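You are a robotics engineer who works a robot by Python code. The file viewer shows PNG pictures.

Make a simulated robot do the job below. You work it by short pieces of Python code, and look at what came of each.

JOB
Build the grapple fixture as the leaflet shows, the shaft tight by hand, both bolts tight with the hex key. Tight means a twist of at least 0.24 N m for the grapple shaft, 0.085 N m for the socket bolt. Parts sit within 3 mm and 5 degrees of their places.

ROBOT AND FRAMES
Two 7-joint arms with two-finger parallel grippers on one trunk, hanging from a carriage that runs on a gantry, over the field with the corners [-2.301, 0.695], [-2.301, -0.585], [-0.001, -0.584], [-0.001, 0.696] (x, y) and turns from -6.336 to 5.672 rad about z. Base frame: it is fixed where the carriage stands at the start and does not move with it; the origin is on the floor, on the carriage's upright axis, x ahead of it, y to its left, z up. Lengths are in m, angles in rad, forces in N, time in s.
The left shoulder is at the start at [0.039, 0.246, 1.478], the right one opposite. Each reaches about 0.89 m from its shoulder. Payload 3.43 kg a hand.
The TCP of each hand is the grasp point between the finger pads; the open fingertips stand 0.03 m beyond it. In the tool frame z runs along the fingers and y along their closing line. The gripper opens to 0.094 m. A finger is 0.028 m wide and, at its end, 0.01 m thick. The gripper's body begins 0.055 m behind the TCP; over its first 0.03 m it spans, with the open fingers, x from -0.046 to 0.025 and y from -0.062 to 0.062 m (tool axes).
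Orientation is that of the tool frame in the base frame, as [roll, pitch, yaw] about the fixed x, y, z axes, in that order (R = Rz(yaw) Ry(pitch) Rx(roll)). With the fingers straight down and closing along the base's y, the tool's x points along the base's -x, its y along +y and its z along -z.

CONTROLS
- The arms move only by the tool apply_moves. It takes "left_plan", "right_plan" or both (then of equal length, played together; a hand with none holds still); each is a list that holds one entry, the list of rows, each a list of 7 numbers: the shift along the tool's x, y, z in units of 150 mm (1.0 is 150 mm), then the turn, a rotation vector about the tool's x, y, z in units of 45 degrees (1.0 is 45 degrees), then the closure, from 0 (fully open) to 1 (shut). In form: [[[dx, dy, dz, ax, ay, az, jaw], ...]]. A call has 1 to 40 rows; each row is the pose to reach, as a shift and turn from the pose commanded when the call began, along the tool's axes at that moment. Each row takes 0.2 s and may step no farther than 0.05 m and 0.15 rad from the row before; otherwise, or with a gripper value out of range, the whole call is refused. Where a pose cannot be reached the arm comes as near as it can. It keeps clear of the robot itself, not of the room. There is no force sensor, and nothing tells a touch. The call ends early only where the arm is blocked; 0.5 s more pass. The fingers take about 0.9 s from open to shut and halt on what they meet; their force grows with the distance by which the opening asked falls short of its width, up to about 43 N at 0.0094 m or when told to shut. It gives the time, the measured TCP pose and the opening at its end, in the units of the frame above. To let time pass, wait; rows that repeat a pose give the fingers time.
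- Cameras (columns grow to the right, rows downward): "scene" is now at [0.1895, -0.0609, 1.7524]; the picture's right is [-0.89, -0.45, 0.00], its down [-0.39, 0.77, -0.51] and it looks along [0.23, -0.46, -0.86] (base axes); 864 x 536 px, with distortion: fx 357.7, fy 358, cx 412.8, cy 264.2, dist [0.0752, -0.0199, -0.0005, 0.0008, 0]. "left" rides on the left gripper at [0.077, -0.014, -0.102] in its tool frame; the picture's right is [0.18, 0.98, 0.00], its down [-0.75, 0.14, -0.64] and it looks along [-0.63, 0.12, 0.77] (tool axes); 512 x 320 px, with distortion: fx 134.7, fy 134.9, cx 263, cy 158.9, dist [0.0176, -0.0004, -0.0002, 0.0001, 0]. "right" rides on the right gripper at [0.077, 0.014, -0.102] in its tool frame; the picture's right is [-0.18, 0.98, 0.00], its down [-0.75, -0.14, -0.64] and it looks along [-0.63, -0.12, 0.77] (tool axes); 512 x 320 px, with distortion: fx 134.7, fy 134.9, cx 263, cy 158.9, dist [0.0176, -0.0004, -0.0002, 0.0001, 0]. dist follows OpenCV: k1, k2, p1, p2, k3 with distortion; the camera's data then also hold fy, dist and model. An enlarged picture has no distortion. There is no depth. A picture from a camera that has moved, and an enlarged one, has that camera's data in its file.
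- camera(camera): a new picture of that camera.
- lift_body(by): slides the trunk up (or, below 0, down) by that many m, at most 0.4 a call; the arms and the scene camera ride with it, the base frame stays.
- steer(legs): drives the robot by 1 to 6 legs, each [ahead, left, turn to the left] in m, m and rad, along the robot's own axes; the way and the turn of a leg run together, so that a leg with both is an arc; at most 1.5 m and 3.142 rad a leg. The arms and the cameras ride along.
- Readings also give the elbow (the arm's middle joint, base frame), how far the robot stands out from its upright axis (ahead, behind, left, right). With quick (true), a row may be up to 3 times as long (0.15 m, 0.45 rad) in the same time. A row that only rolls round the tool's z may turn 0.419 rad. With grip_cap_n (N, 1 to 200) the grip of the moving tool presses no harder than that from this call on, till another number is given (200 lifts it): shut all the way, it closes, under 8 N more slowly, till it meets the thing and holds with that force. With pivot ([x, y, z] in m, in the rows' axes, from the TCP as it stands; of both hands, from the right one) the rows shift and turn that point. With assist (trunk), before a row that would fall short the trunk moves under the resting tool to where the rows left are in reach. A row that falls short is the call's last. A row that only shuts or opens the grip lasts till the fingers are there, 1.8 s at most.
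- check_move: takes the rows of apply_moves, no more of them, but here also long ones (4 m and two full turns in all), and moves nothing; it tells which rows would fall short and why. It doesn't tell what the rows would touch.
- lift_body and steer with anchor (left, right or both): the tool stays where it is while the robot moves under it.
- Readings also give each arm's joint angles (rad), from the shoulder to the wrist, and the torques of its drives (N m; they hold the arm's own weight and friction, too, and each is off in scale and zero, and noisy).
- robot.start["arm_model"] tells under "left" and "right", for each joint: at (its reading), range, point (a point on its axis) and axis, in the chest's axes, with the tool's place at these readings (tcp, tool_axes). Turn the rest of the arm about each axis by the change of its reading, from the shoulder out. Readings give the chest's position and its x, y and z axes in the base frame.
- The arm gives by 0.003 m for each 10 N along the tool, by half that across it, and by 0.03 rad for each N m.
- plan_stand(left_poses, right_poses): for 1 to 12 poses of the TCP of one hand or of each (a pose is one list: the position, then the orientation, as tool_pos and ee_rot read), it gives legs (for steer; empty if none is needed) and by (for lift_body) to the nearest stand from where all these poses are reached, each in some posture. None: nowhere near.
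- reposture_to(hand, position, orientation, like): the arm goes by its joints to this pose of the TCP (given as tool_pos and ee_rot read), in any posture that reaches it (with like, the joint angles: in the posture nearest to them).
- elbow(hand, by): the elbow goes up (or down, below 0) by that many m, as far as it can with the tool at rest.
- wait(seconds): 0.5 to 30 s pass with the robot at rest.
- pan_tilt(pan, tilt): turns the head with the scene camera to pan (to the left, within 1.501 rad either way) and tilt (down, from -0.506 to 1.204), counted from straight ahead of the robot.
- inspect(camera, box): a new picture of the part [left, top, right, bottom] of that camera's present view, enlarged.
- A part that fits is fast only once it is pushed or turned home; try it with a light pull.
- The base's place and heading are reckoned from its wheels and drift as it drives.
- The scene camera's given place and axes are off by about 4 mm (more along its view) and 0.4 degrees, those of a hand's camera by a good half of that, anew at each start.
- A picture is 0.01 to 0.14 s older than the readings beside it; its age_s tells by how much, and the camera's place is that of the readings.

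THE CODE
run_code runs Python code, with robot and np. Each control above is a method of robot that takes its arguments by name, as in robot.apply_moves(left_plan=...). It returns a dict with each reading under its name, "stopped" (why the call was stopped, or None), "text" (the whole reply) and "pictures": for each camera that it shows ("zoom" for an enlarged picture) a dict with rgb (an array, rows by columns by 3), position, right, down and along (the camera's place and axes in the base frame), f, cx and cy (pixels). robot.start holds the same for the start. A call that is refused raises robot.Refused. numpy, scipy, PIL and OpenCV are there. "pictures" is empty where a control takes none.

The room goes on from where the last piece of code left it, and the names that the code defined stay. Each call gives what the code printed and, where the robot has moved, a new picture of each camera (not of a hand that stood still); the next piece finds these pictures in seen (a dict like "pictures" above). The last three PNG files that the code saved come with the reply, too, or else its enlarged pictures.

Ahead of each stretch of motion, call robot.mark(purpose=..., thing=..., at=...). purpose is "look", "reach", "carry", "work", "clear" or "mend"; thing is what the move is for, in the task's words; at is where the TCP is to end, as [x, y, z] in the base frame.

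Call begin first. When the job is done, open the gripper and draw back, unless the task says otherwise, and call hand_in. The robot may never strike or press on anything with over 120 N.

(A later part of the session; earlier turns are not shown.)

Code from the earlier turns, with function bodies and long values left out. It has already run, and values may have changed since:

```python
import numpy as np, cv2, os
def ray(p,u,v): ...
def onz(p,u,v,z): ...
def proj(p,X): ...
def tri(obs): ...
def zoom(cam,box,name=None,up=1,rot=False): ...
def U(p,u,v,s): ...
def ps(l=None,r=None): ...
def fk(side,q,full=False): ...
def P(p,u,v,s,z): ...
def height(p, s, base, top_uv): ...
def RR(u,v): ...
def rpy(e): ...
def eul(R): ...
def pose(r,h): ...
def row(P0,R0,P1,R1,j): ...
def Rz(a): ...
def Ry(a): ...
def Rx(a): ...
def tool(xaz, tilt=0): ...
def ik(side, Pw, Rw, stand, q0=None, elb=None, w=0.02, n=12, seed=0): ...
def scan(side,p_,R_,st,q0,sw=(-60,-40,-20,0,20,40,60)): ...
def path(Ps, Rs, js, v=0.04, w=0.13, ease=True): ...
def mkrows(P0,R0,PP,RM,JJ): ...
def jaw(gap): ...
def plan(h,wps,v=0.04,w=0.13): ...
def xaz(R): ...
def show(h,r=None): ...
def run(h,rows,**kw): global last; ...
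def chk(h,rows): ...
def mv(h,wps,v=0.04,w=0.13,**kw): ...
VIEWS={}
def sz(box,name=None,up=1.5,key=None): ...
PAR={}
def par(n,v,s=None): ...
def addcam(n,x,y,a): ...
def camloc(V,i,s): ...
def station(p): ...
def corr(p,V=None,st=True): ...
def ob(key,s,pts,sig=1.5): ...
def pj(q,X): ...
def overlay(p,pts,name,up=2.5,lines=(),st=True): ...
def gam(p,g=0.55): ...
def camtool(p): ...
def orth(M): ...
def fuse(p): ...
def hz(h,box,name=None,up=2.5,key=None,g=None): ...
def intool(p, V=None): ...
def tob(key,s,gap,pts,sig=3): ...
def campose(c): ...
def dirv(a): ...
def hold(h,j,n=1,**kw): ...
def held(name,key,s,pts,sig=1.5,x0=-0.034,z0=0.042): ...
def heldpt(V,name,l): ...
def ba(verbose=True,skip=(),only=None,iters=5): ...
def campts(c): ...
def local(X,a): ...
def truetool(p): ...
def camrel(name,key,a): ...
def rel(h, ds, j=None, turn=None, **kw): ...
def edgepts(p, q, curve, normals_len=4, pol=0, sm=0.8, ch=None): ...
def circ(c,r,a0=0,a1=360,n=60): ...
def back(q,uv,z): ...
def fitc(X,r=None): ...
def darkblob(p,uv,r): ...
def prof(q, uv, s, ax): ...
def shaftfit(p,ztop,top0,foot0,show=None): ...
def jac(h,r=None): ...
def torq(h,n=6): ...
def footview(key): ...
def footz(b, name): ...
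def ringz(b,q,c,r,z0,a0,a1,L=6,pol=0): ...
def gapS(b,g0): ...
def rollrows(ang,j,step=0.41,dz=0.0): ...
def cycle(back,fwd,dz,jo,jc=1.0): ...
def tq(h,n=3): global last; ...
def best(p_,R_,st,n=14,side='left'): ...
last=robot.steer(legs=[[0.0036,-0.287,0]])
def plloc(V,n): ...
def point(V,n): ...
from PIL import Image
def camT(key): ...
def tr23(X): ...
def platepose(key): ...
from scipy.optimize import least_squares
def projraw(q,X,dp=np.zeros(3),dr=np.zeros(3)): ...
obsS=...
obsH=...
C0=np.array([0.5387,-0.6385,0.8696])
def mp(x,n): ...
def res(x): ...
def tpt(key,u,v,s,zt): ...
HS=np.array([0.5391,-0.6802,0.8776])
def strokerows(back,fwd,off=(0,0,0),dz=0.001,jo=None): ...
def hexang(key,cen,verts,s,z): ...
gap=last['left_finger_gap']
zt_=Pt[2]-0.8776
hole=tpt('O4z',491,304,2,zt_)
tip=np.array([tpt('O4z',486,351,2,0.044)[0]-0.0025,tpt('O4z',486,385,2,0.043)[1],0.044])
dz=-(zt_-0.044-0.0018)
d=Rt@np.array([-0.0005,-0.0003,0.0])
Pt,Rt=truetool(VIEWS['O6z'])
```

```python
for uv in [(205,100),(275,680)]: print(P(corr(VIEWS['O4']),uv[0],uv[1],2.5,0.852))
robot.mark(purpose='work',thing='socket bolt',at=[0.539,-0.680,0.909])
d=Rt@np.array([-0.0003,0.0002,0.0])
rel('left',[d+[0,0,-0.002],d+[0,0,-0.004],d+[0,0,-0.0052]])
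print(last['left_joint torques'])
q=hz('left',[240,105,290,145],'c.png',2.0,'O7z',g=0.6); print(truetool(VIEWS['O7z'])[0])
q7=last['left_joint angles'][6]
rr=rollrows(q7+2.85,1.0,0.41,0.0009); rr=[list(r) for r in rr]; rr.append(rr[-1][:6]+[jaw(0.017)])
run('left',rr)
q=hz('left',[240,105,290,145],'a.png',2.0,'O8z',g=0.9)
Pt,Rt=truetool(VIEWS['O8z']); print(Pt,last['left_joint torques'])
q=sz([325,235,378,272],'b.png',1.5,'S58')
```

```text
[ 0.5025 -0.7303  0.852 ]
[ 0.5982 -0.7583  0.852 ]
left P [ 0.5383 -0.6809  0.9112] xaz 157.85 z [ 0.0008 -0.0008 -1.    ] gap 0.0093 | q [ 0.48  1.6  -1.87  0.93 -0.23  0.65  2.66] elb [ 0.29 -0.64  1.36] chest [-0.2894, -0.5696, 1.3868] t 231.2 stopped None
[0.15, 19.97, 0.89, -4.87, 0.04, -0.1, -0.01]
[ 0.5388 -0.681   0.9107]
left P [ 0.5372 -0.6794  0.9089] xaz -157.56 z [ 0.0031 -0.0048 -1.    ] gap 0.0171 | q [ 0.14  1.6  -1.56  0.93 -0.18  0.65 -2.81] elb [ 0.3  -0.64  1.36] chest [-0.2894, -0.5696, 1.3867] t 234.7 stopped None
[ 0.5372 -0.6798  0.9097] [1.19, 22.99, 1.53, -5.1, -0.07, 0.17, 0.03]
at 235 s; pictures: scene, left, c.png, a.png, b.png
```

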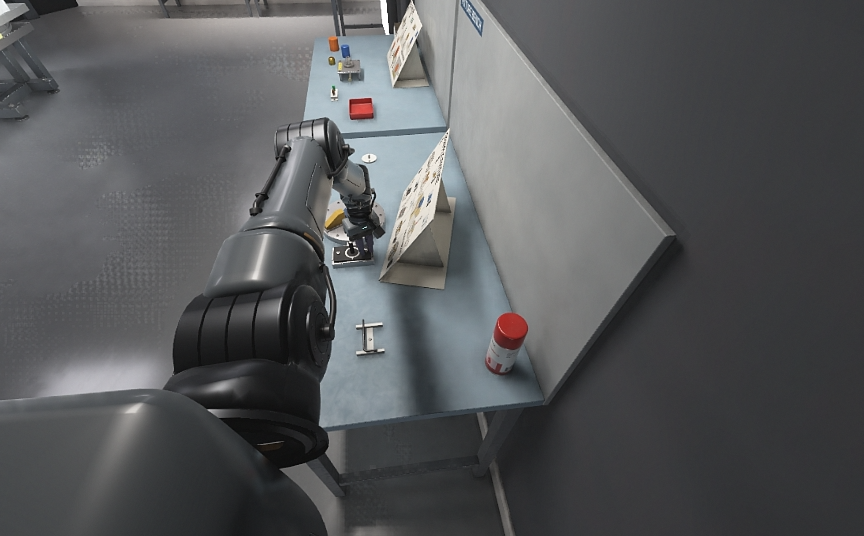

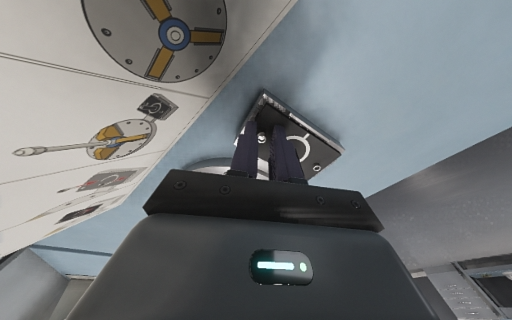

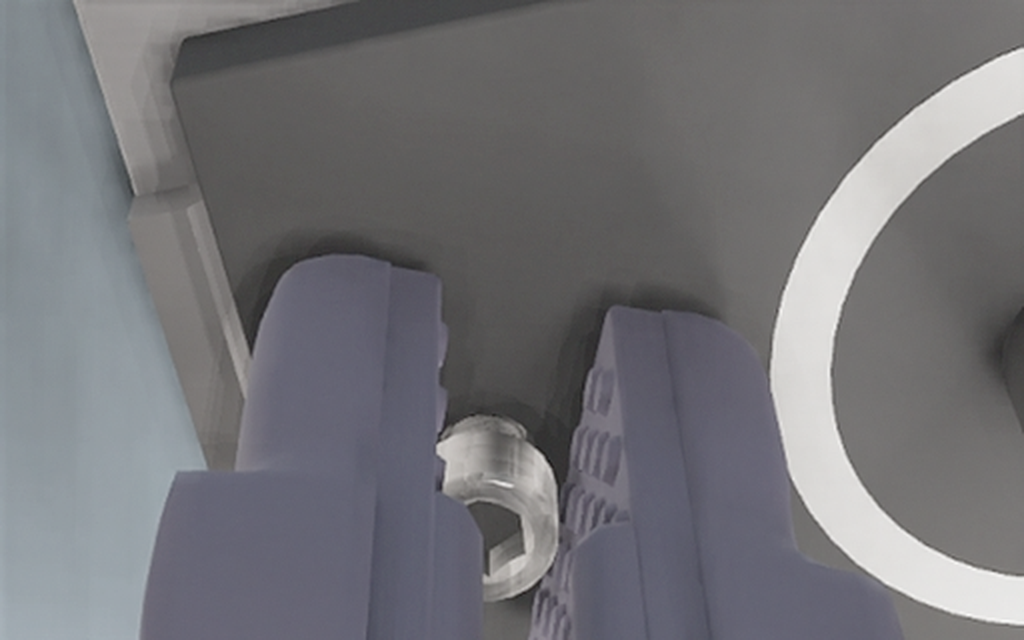

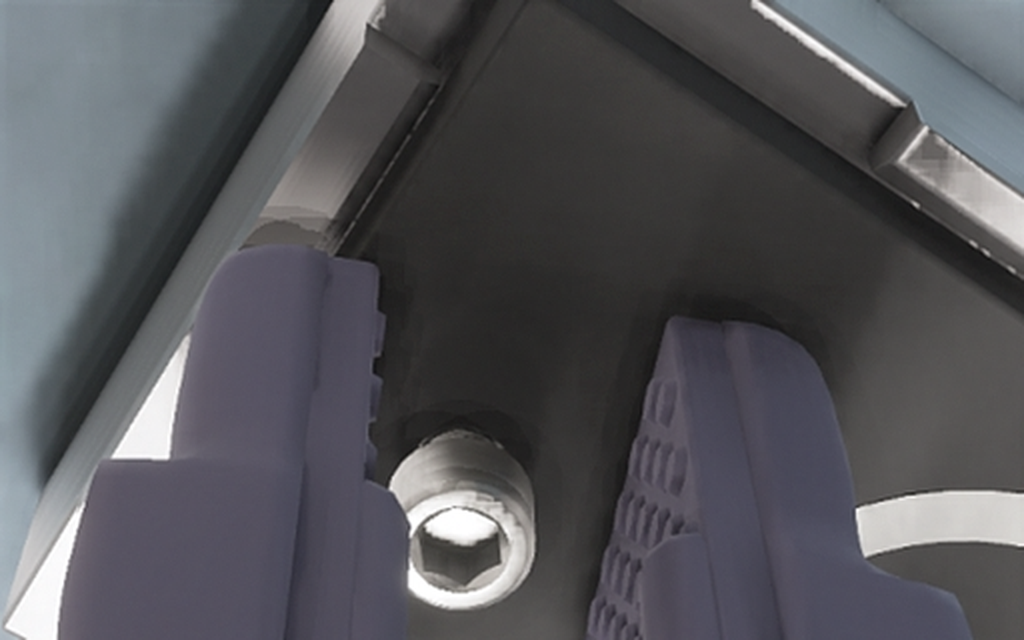

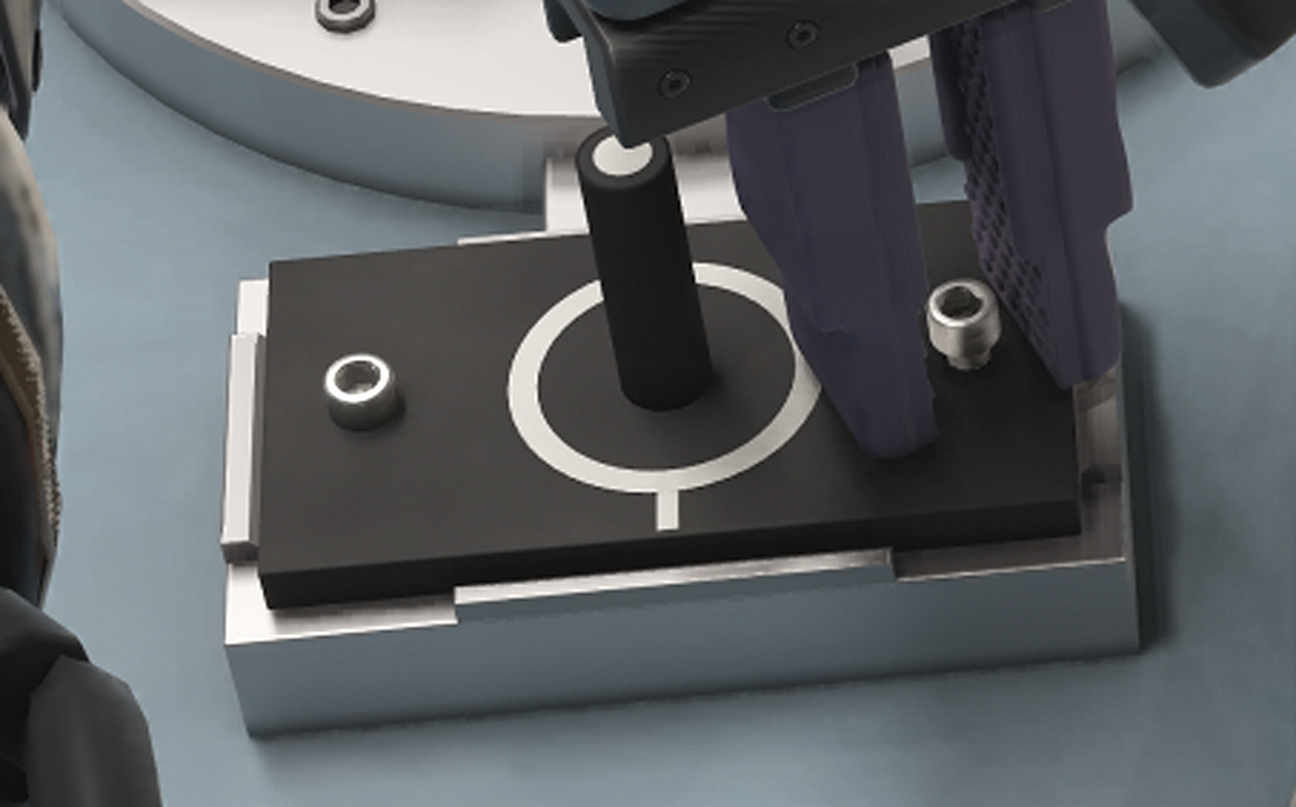

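```python
b=tpt('O8z',461,548,2,0.0212); print(b)
off=Rt@np.array([b[0],b[1]-0.0003,0]); off[2]=0.0; print(off)
run('left',strokerows(5.7,5.7,off=off))
q=hz('left',[240,105,290,145],'a.png',2.0,'O9z',g=0.9)
Pt,Rt=truetool(VIEWS['O9z']); print(Pt,last['left_joint torques'])
q=sz([325,235,378,272],'b.png',1.5,'S59')
```

```text
[-0.0005 -0.0012  0.0212]
[ 0.001  -0.0012  0.    ]
left P [ 0.5382 -0.6819  0.9089] xaz -157.68 z [ 0.0041 -0.0022 -1.    ] gap 0.0169 | q [-0.07  1.59 -1.35  0.92 -0.19  0.66 -2.82] elb [ 0.29 -0.64  1.36] chest [-0.2894, -0.5695, 1.3867] t 242.3 stopped None
[ 0.5384 -0.6821  0.9088] [0.7, 22.73, 1.05, -4.97, 0.14, 0.18, -0.01]
at 242 s; pictures: scene, a.png, b.png
```

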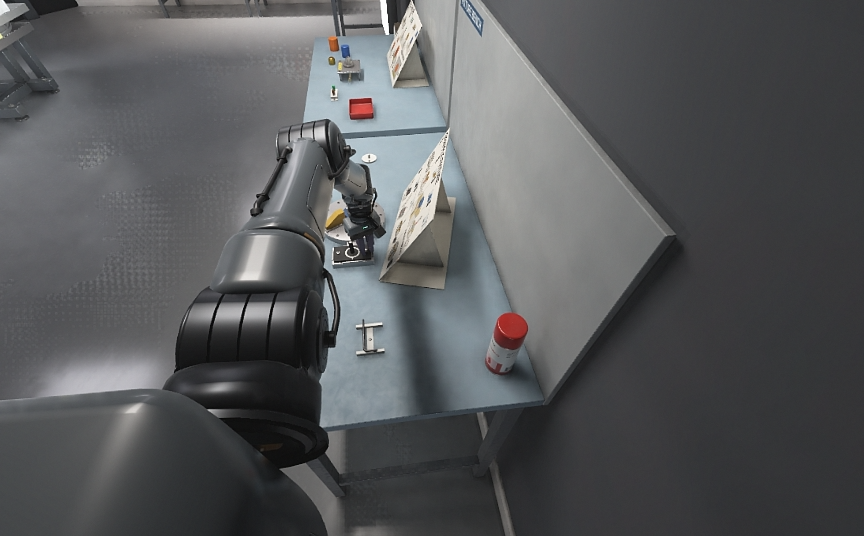

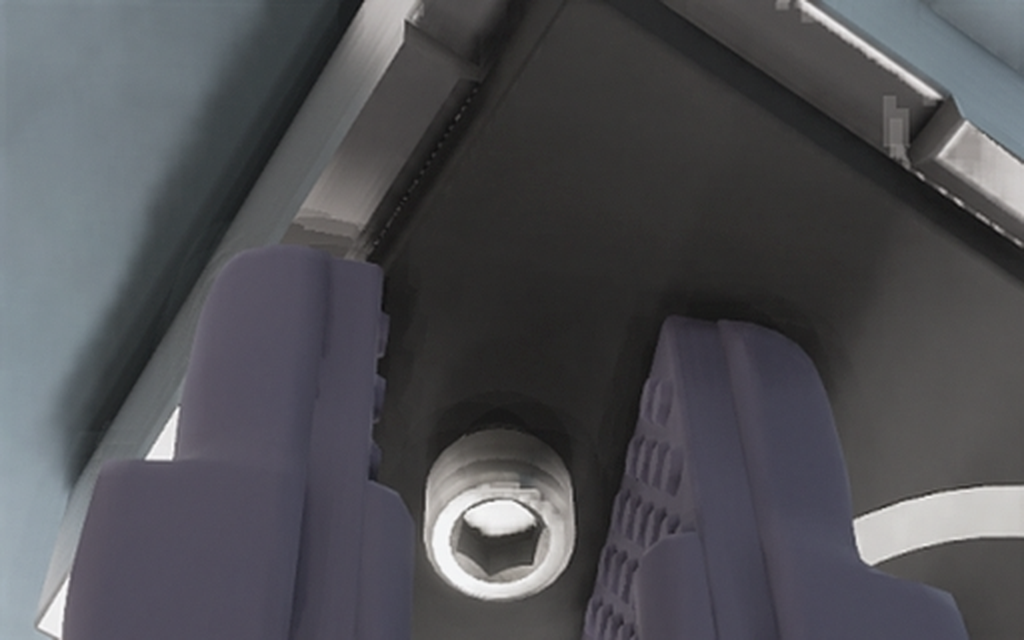

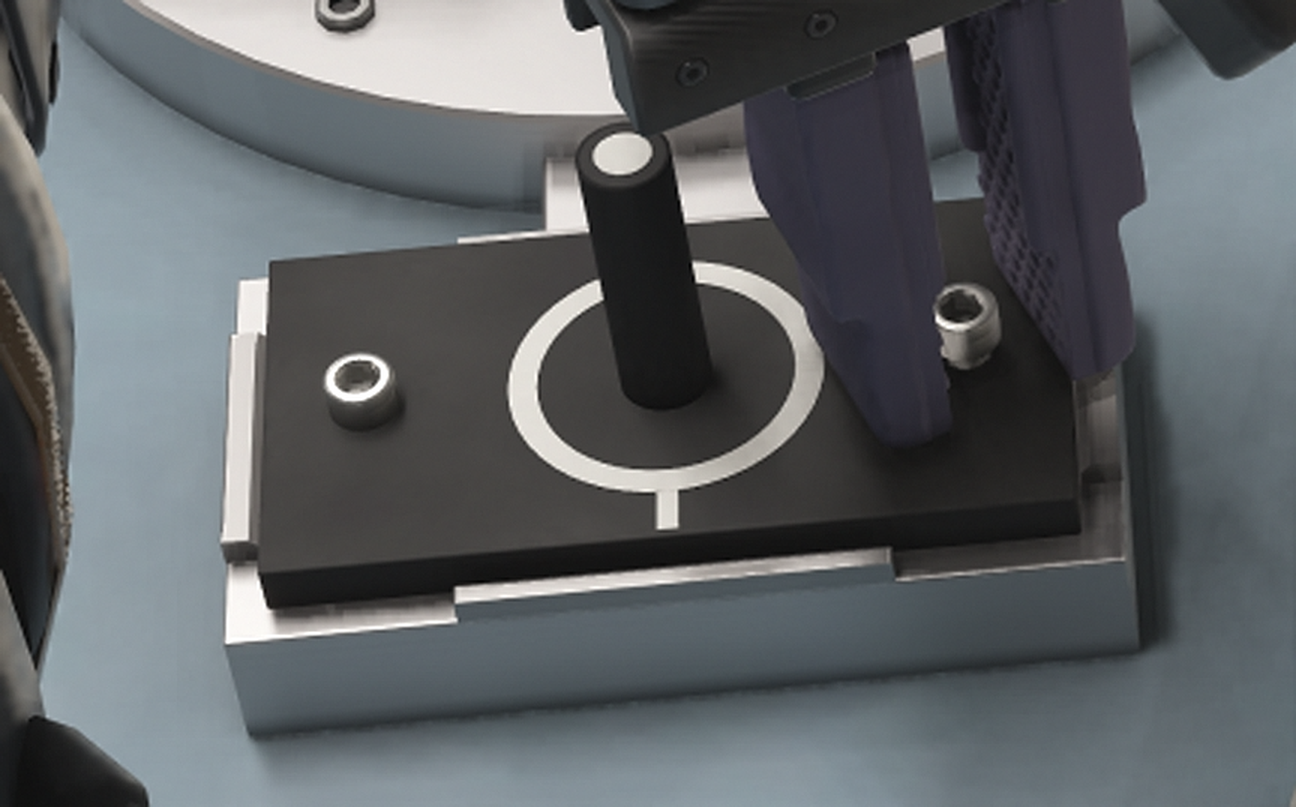

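```python
b=tpt('O9z',500,541,2,0.0213); print(b)
off=Rt@np.array([b[0],b[1]-0.0003,0])*0.6; off[2]=0.0005; print(off)
run('left',strokerows(5.7,5.7,off=off))
run('left',strokerows(5.7,5.7),grip_cap_n=4)
q=hz('left',[240,105,290,145],'a.png',2.0,'O10z',g=0.9)
Pt,Rt=truetool(VIEWS['O10z']); print(Pt,last['left_joint torques'])
q=sz([325,235,378,272],'b.png',1.5,'S60')
```

```text
[0.0004 0.0012 0.0213]
[-0.0004  0.0004  0.0005]
left P [ 0.5393 -0.6818  0.9092] xaz -157.85 z [ 0.0028 -0.0016 -1.    ] gap 0.0175 | q [-0.25  1.59 -1.19  0.92 -0.16  0.66 -2.8 ] elb [ 0.29 -0.64  1.36] chest [-0.2895, -0.5696, 1.3867] t 249.7 stopped None
left P [ 0.5393 -0.6816  0.909 ] xaz -157.68 z [-0.0009 -0.0032 -1.    ] gap 0.0175 | q [-0.35  1.59 -1.1   0.92 -0.15  0.66 -2.79] elb [ 0.29 -0.64  1.36] chest [-0.2895, -0.5695, 1.3867] t 257.5 stopped None
[ 0.5391 -0.6817  0.9094] [1.32, 22.45, 0.85, -4.86, 0.11, -0.03, -0.03]
at 258 s; pictures: scene, a.png, b.png
```

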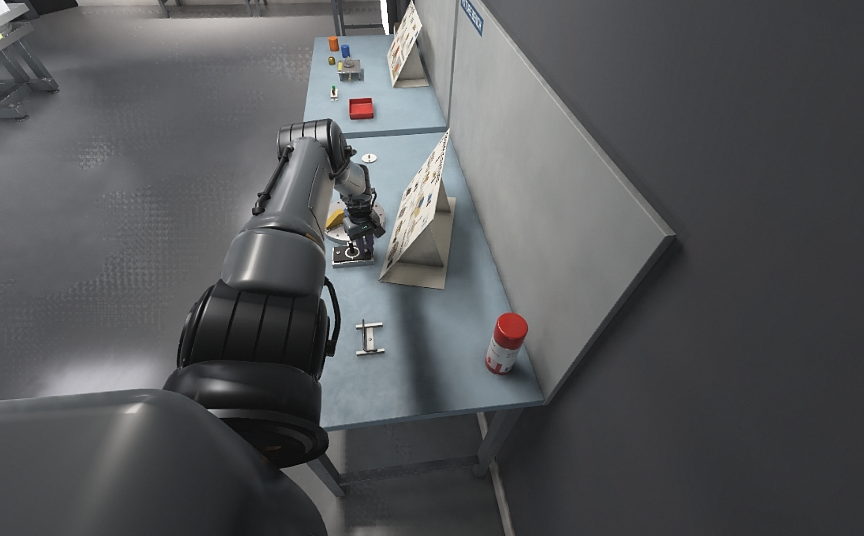

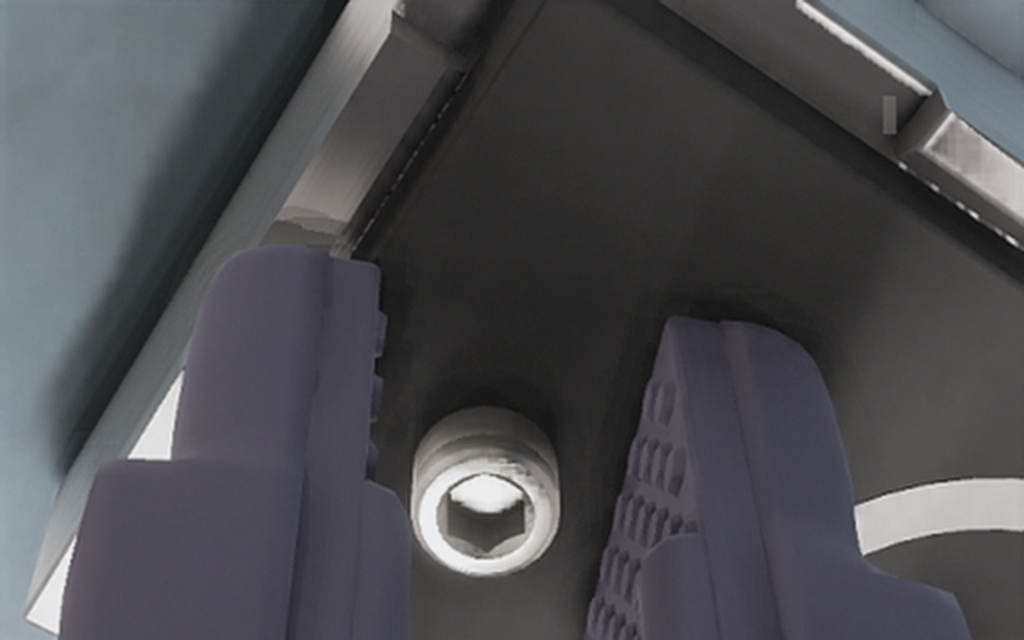

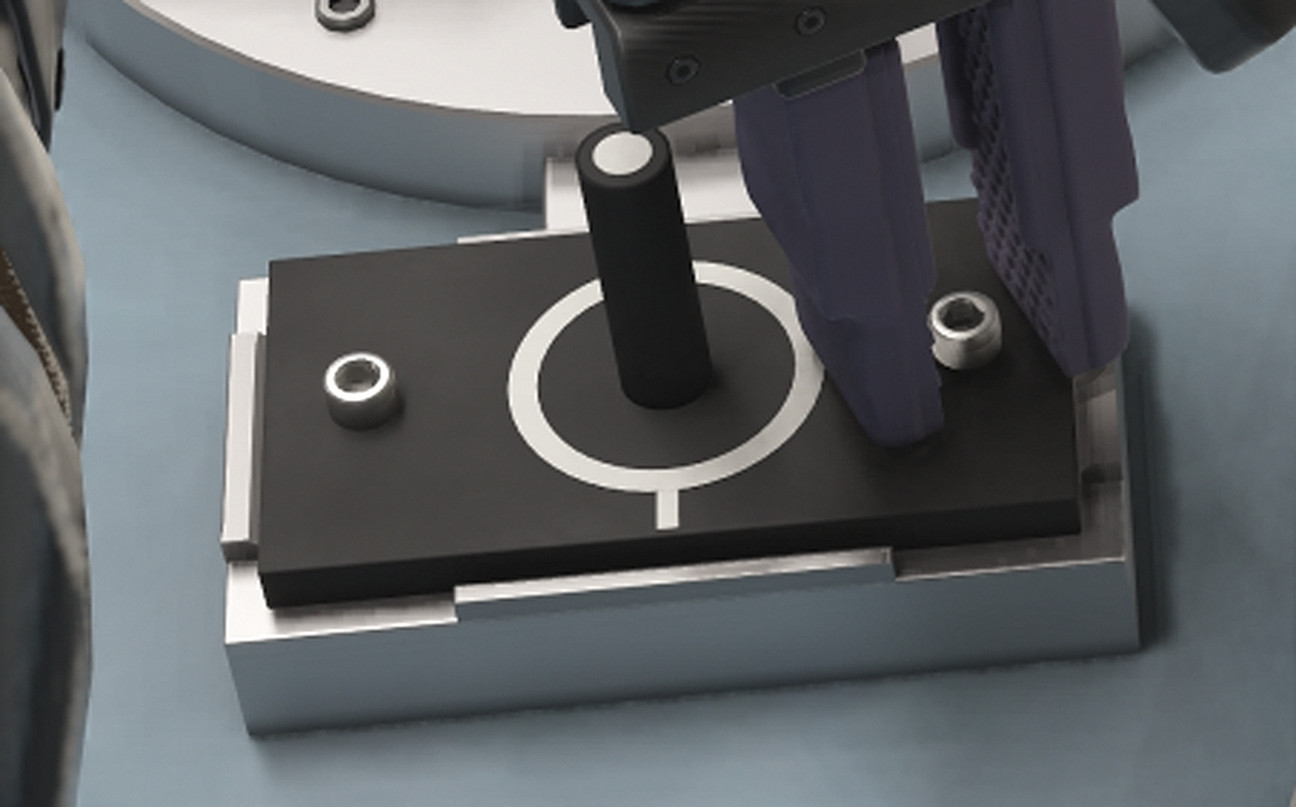

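```python
run('left',strokerows(5.7,5.7,off=(-0.0002,0.0001,0.0)))
q=hz('left',[252,127,276,146],'c.png',2.0,'O11zz',g=1.0)
run('left',strokerows(5.7,5.7))
q=hz('left',[252,127,276,146],'a.png',2.0,'O12zz',g=1.0)
Pt,Rt=truetool(VIEWS['O12zz']); print(Pt,last['left_joint torques'])
q=sz([325,235,378,272],'b.png',1.5,'S61')
```

```text
left P [ 0.5391 -0.6819  0.9094] xaz -157.91 z [ 0.0035  0.0021 -1.    ] gap 0.0174 | q [-0.42  1.6  -1.03  0.93 -0.16  0.66 -2.79] elb [ 0.29 -0.65  1.36] chest [-0.2895, -0.5695, 1.3867] t 265.2 stopped None
left P [ 0.5391 -0.6823  0.9092] xaz -157.56 z [ 0.003   0.0006 -1.    ] gap 0.0174 | q [-0.44  1.6  -1.01  0.93 -0.15  0.66 -2.78] elb [ 0.29 -0.65  1.36] chest [-0.2895, -0.5696, 1.3867] t 273.3 stopped None
[ 0.5392 -0.6816  0.9101] [0.81, 21.1, 1.18, -4.82, 0.2, -0.01, -0.03]
at 273 s; pictures: scene, c.png, a.png, b.png
```

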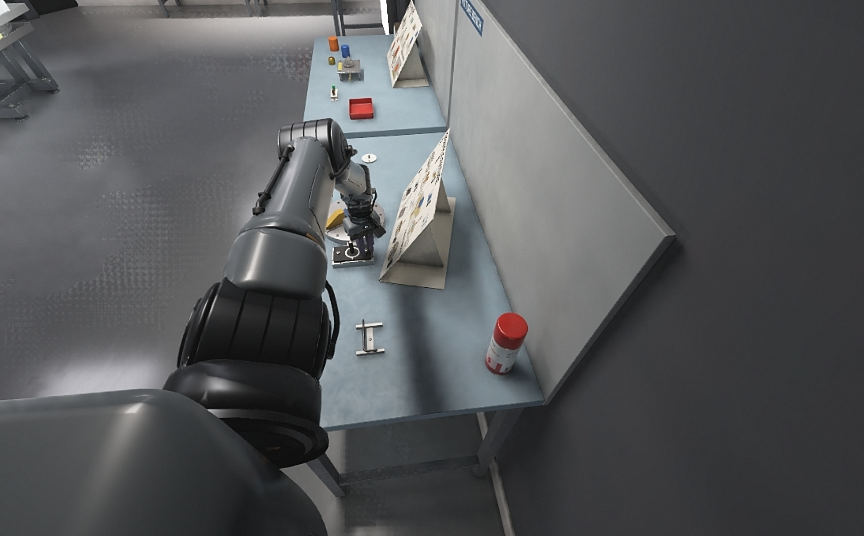

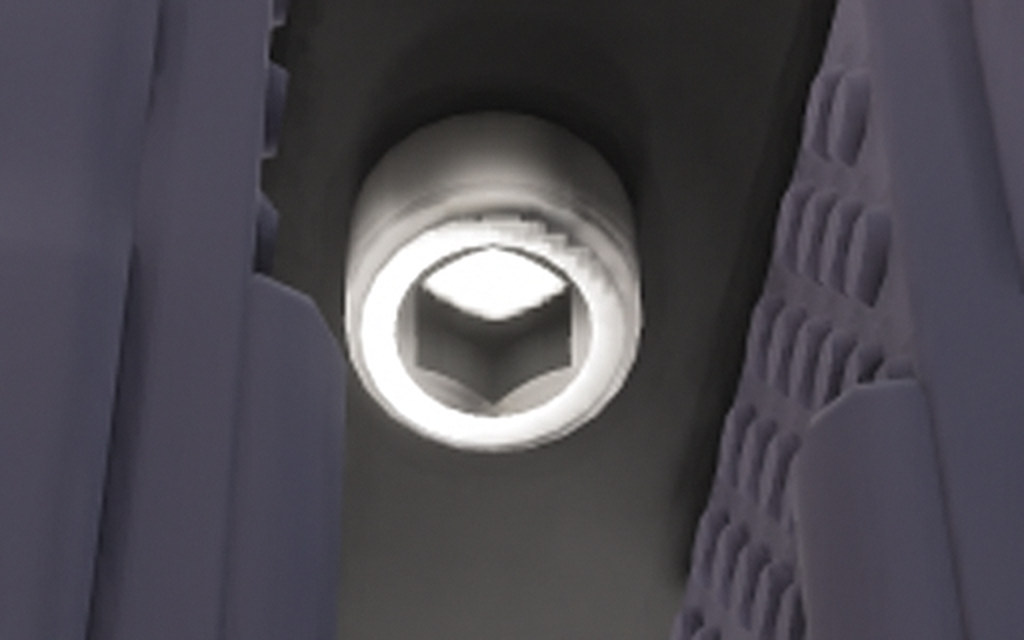

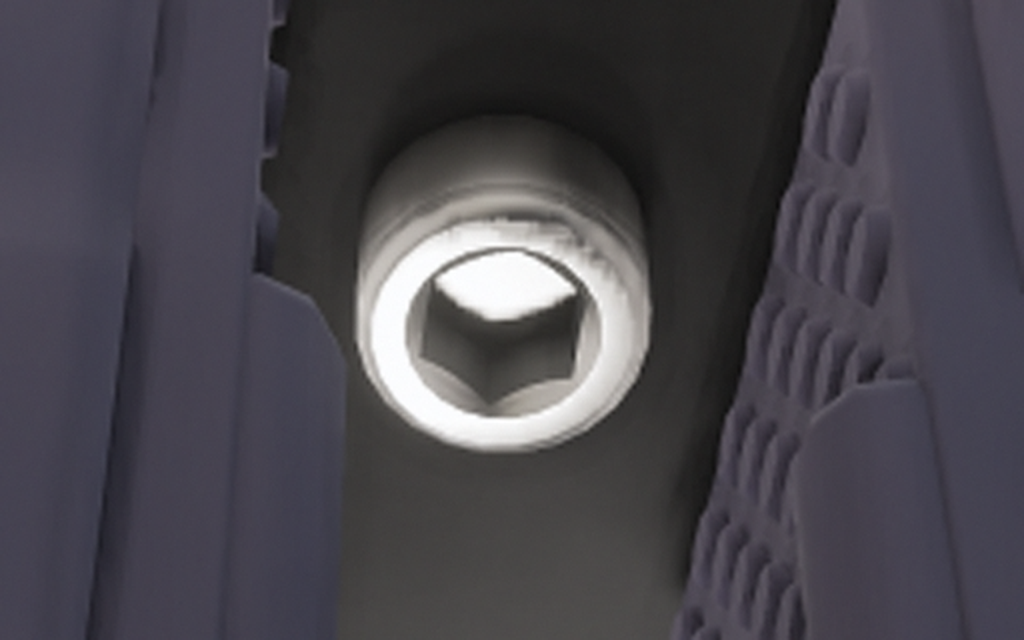

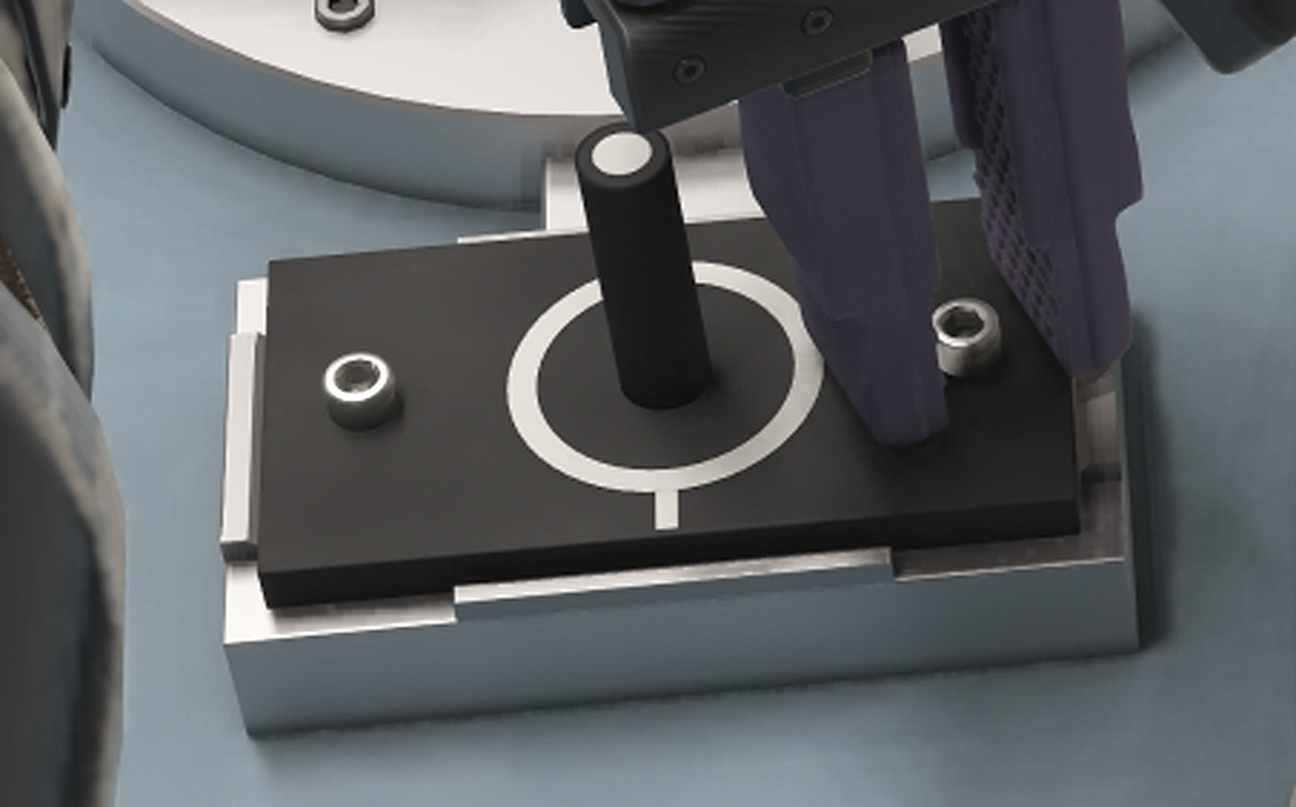

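```python
h0=hexang('O12zz',(504,332),[(573,375),(491,404),(422,357),(432,281),(584,291)],2,0.8844)
run('left',strokerows(5.7,5.7,off=(-0.0001,0.0003,-0.0003),dz=0.0008),grip_cap_n=5)
q=hz('left',[252,127,276,146],'a.png',2.0,'O13zz',g=1.0)
Pt,Rt=truetool(VIEWS['O13zz']); print(Pt,last['left_joint torques'])
q=sz([325,235,378,272],'b.png',1.5,'S62')
```

```text
centre [ 0.539  -0.6809  0.8844] verts [[87.3293, 0.0029], [24.2519, 0.0028], [-37.7281, 0.0029], [-96.1934, 0.0031], [153.5141, 0.0031]] vertex azimuth mod 60: 26.1
left P [ 0.5372 -0.6814  0.9099] xaz -157.68 z [ 0.0006 -0.0015 -1.    ] gap 0.0166 | q [-0.48  1.6  -0.98  0.93 -0.14  0.66 -2.78] elb [ 0.29 -0.64  1.36] chest [-0.2895, -0.5696, 1.3867] t 281.3 stopped None
[ 0.5376 -0.6815  0.9093] [1.02, 20.46, 0.19, -4.94, 0.13, 0.04, -0.03]
at 281 s; pictures: scene, a.png, b.png
```

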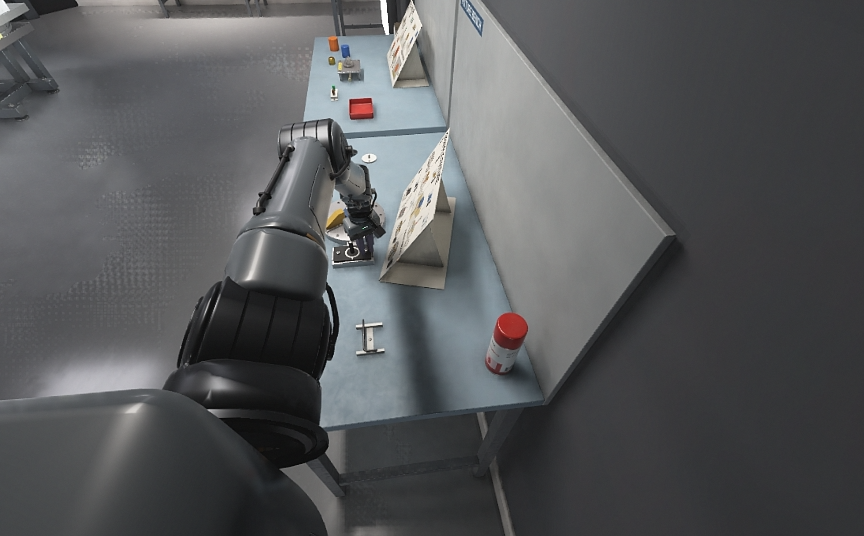

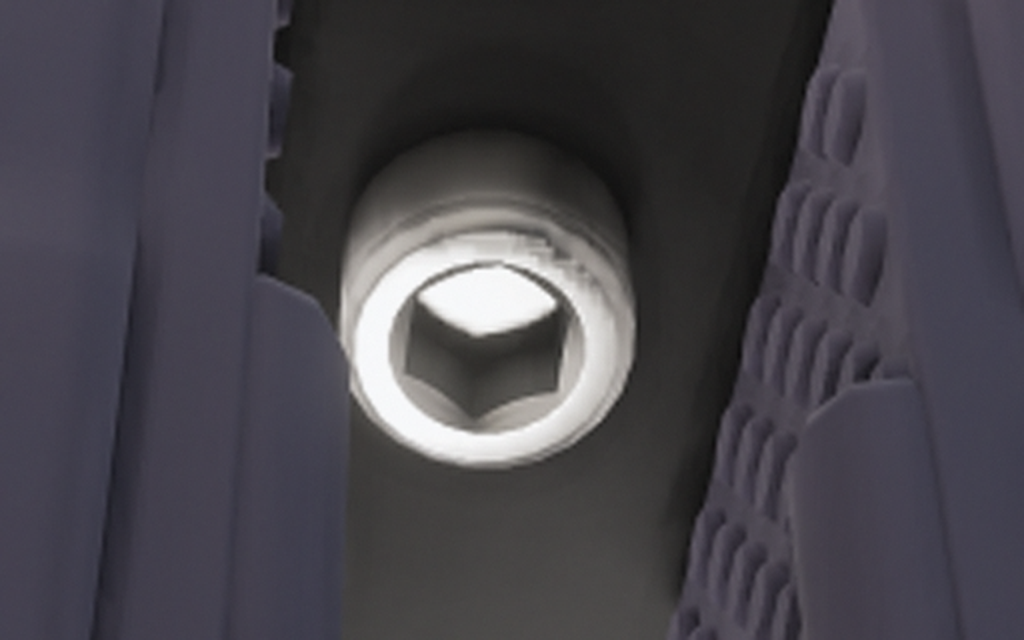

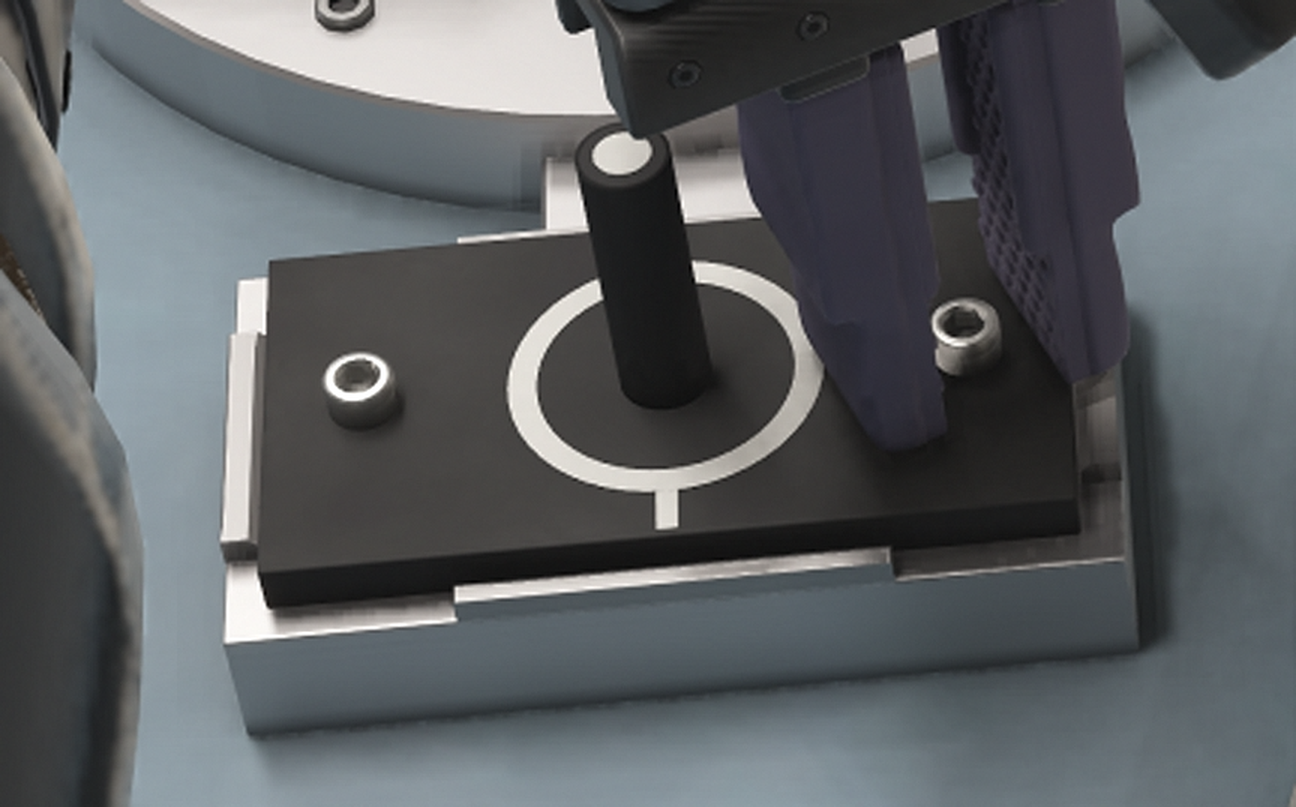

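```python
q=hz('left',[230,82,350,182],'a.png',3,'O13w',g=0.6)
q=hz('left',[245,85,300,125],'c.png',2.5,'O13c',g=0.5)
q=sz([356,244,378,266],'b.png',1.7,'S62z')
```

```text
at 281 s; pictures: a.png, c.png, b.png
```

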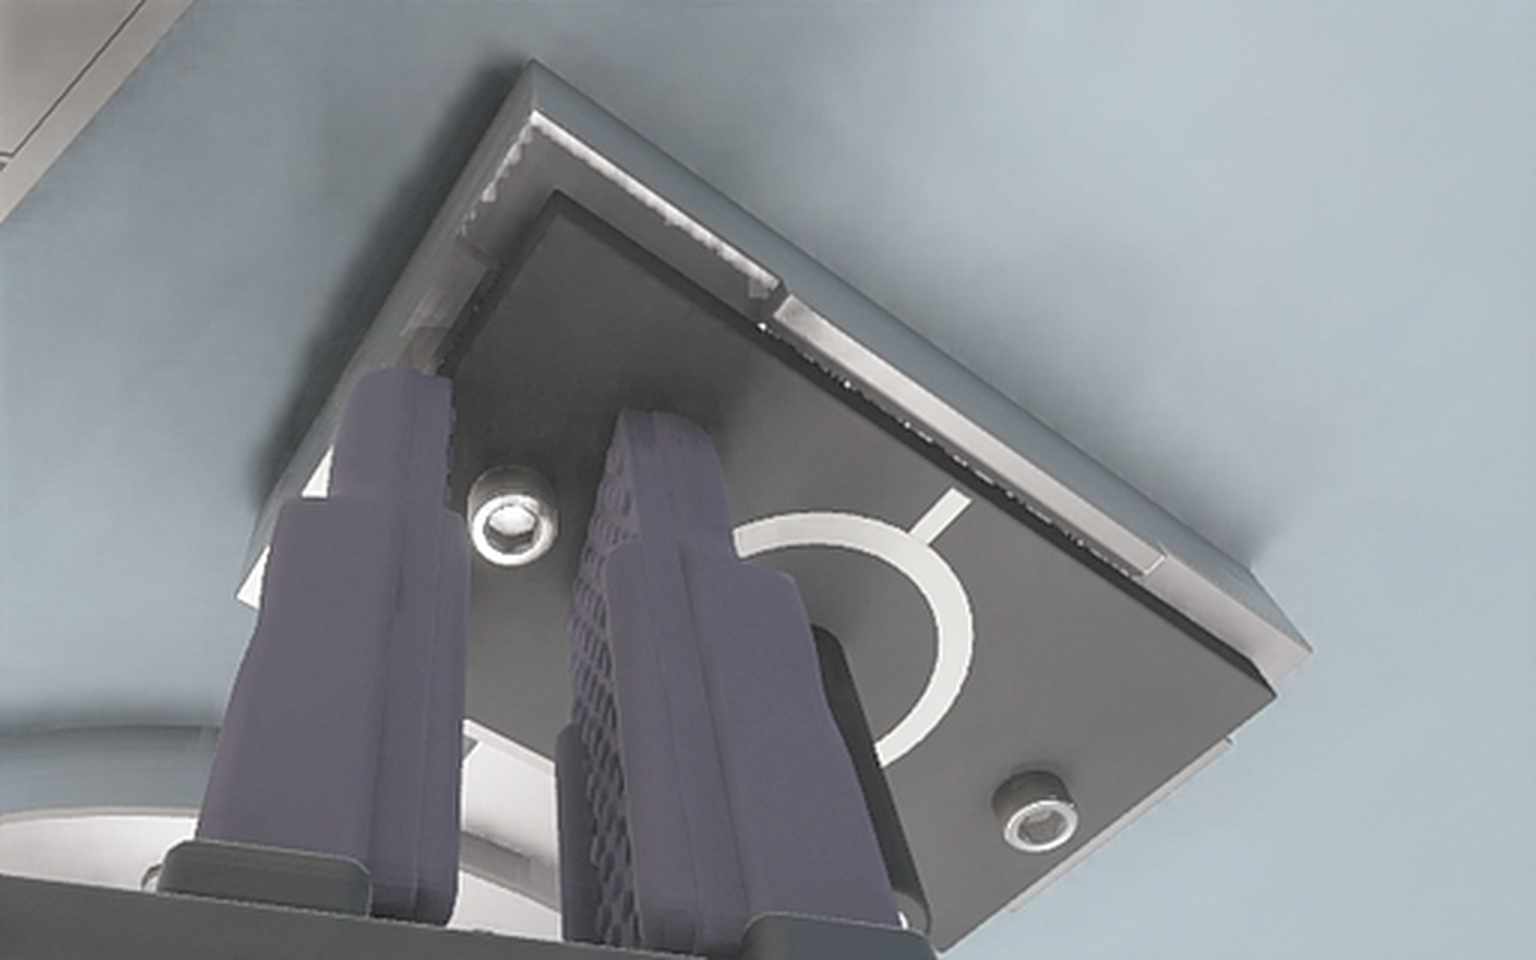

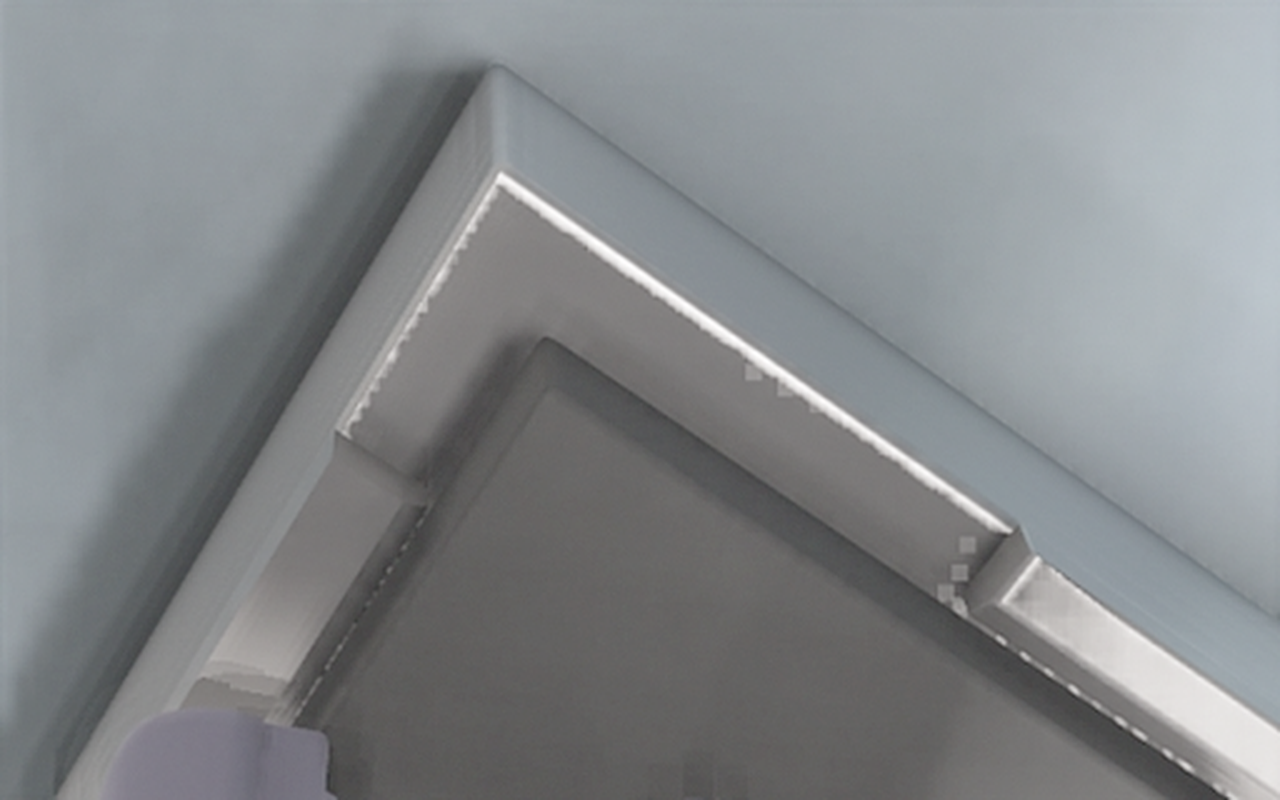

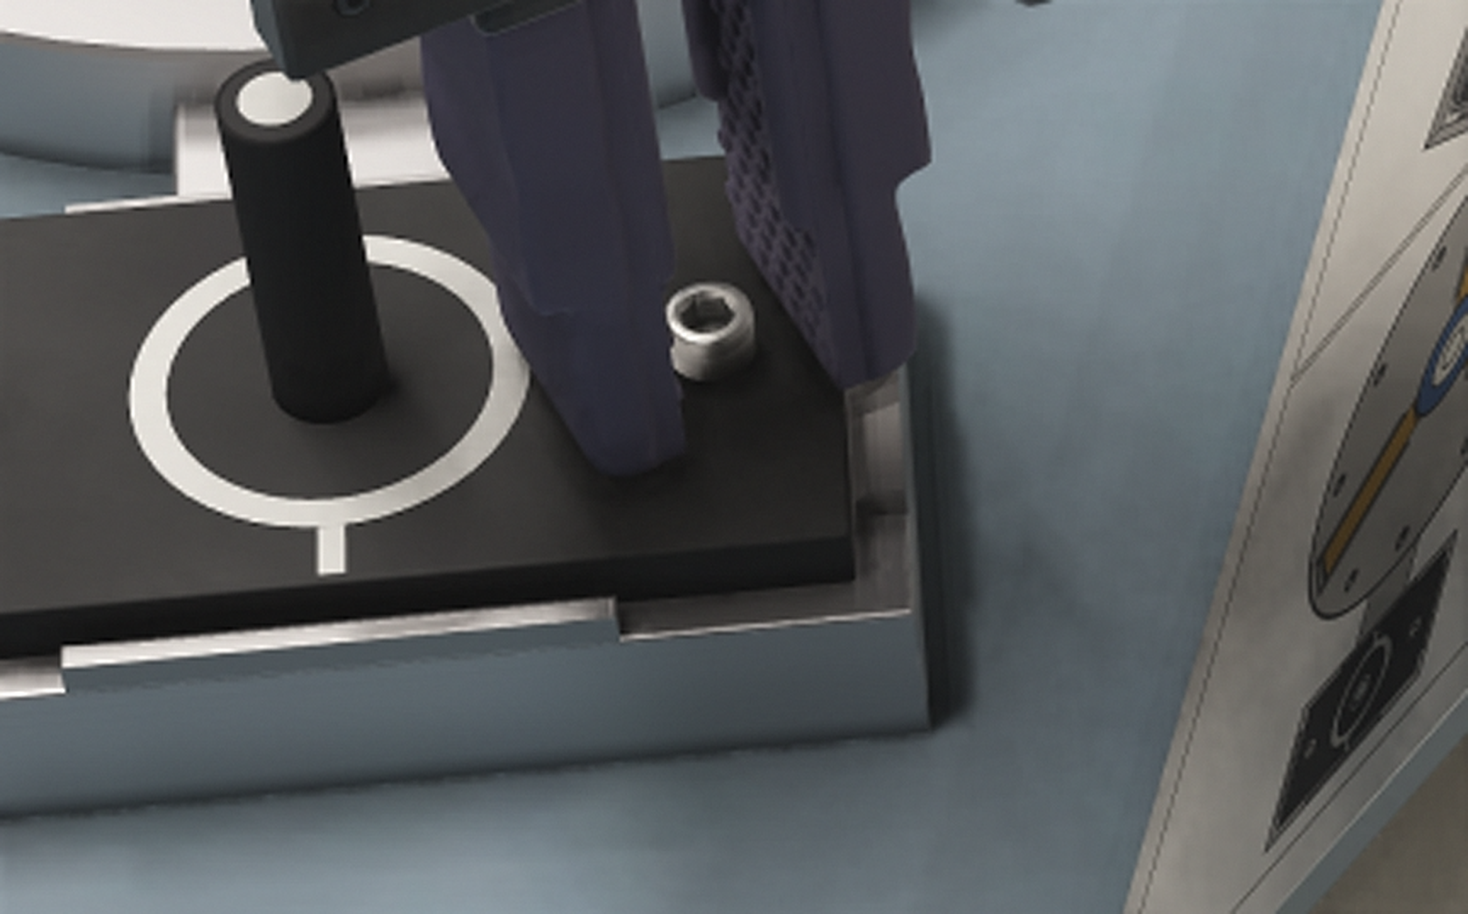

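```python
SETS=[('S46',2,obsS,1.0,0),('M6',2.5,obsH,0.5,0),
('O13w',3,{('pad',-1,-1,1):(534,113),('pad',-1,1,1):(1312,650),('pad',1,-1,1):(236,597),('pad',-1,-1,0):(532,57),('pl',-1,-1,1):(559,216),('pl',-1,-1,0):(556,188),('pl',-1,1,1):(1277,696),('pl',-1,1,0):(1253,664),('pl',1,1,1):(944,952),('b',-1):(513,529),('b',1):(1041,824)},0.5,1),
('S62',1.5,{('pad',-1,1,1):(225,644),('pad',-1,-1,1):(1123,561),('pad',1,1,1):(238,281),('pad',-1,1,0):(250,734),('pad',-1,-1,0):(1139,650),('pl',-1,1,1):(259,572),('pl',1,1,1):(270,262),('pl',-1,-1,1):(1076,498),('pl',-1,1,0):(268,608),('pl',-1,-1,0):(1079,533),('b',1):(357,377),('b',-1):(963,319.5)},0.8,1)]
def fit2(SETS,show=True):
    nm=['pw','pl','ph','w','l','t','hy','dx0','dy0','dz0','da0','dx1','dy1','dz1','da1','hN','hS','bx','tiltx']
    n0=len(nm)
    x0=np.r_[0.0345,0.0617,0.019,0.0297,0.0555,0.0076,0.042,np.zeros(8),0.014,0.014,0,0,np.zeros(6*len(SETS))]
    Q=[corr(VIEWS[k[0]]) for k in SETS]
    def mp(x,n,e):
        pw,pl_,ph,w,l,t,hy=x[:7]; dx,dy,dz,da=x[7+4*e:11+4*e]
        if n[0]=='pad': return C0+[n[1]*pw,n[2]*pl_,(n[3]-1)*ph]
        if n[0]=='b': return C0+[x[17],n[1]*hy,x[15] if n[1]>0 else x[16]]
        R=Rz(np.degrees(da))@Rx(np.degrees(x[18]))
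        if n[0]=='pl': return C0+[dx,dy,dz]+R@np.array([n[1]*w,n[2]*l,n[3]*t])
        return C0+[dx,dy,dz]+R@np.array([0,n[1]*hy,t])
    def res(x):
        r=[]
        for i,(k,s,o,sg,e) in enumerate(SETS):
            c=x[n0+6*i:n0+6*i+6]
            for n,uv in o.items(): r+=list((projraw(Q[i],mp(x,n,e),c[:3],c[3:])-((np.array(uv)+.5)/s-.5))/sg)
            r+=list(c[:3]/(0.004 if k[0]=='S' else 0.0015))+list(c[3:]/0.004)
        r+=[(x[6]-0.042)/0.0001,x[17]/0.0002]
        return np.array(r)
    s=least_squares(res,x0,x_scale=1e-3); sd=np.sqrt(np.diag(np.linalg.inv(s.jac.T@s.jac)))
    print('; '.join(f'{n} {s.x[i]*1000:.2f}({sd[i]*1000:.2f})' for i,n in enumerate(nm))); print('rms',np.sqrt(np.mean(s.fun**2)),'max',np.abs(s.fun).max())
    return s
s=fit2(SETS)
```

```text
pw 34.57(0.10); pl 61.68(0.12); ph 19.31(0.17); w 29.69(0.09); l 55.71(0.11); t 7.32(0.14); hy 42.02(0.08); dx0 0.45(0.17); dy0 0.37(0.08); dz0 0.56(0.25); da0 2.90(1.94); dx1 0.25(0.15); dy1 0.09(0.10); dz1 0.70(0.23); da1 0.92(1.66); hN 14.01(0.24); hS 14.27(0.29); bx -0.01(0.15); tiltx 4.91(2.28)
rms 0.7314343468371056 max 2.6326983802949115
at 281 s; pictures: none, as the robot has not moved
```

```python
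hexS=hexang('O13zz',(488,348),[(557,391),(475,420),(406,373),(416,297),(568,307)],2,0.8836)
Image.fromarray(VIEWS['M1key']['rgb']).resize((1280,800),Image.LANCZOS).save('a.png')
q=sz([350,313,392,362],'b.png',1.7,'S62key')
print(VIEWS['M1key']['position'],VIEWS['S62key']['rgb'].shape)
```

```text
centre [ 0.5381 -0.6809  0.8836] verts [[87.1489, 0.0029], [24.0442, 0.0028], [-37.8219, 0.0029], [-96.382, 0.0031], [153.4124, 0.0031]] vertex azimuth mod 60: 26.0
[ 0.1516 -0.4411  1.0465] (538, 864, 3)
at 281 s; pictures: a.png, b.png
```

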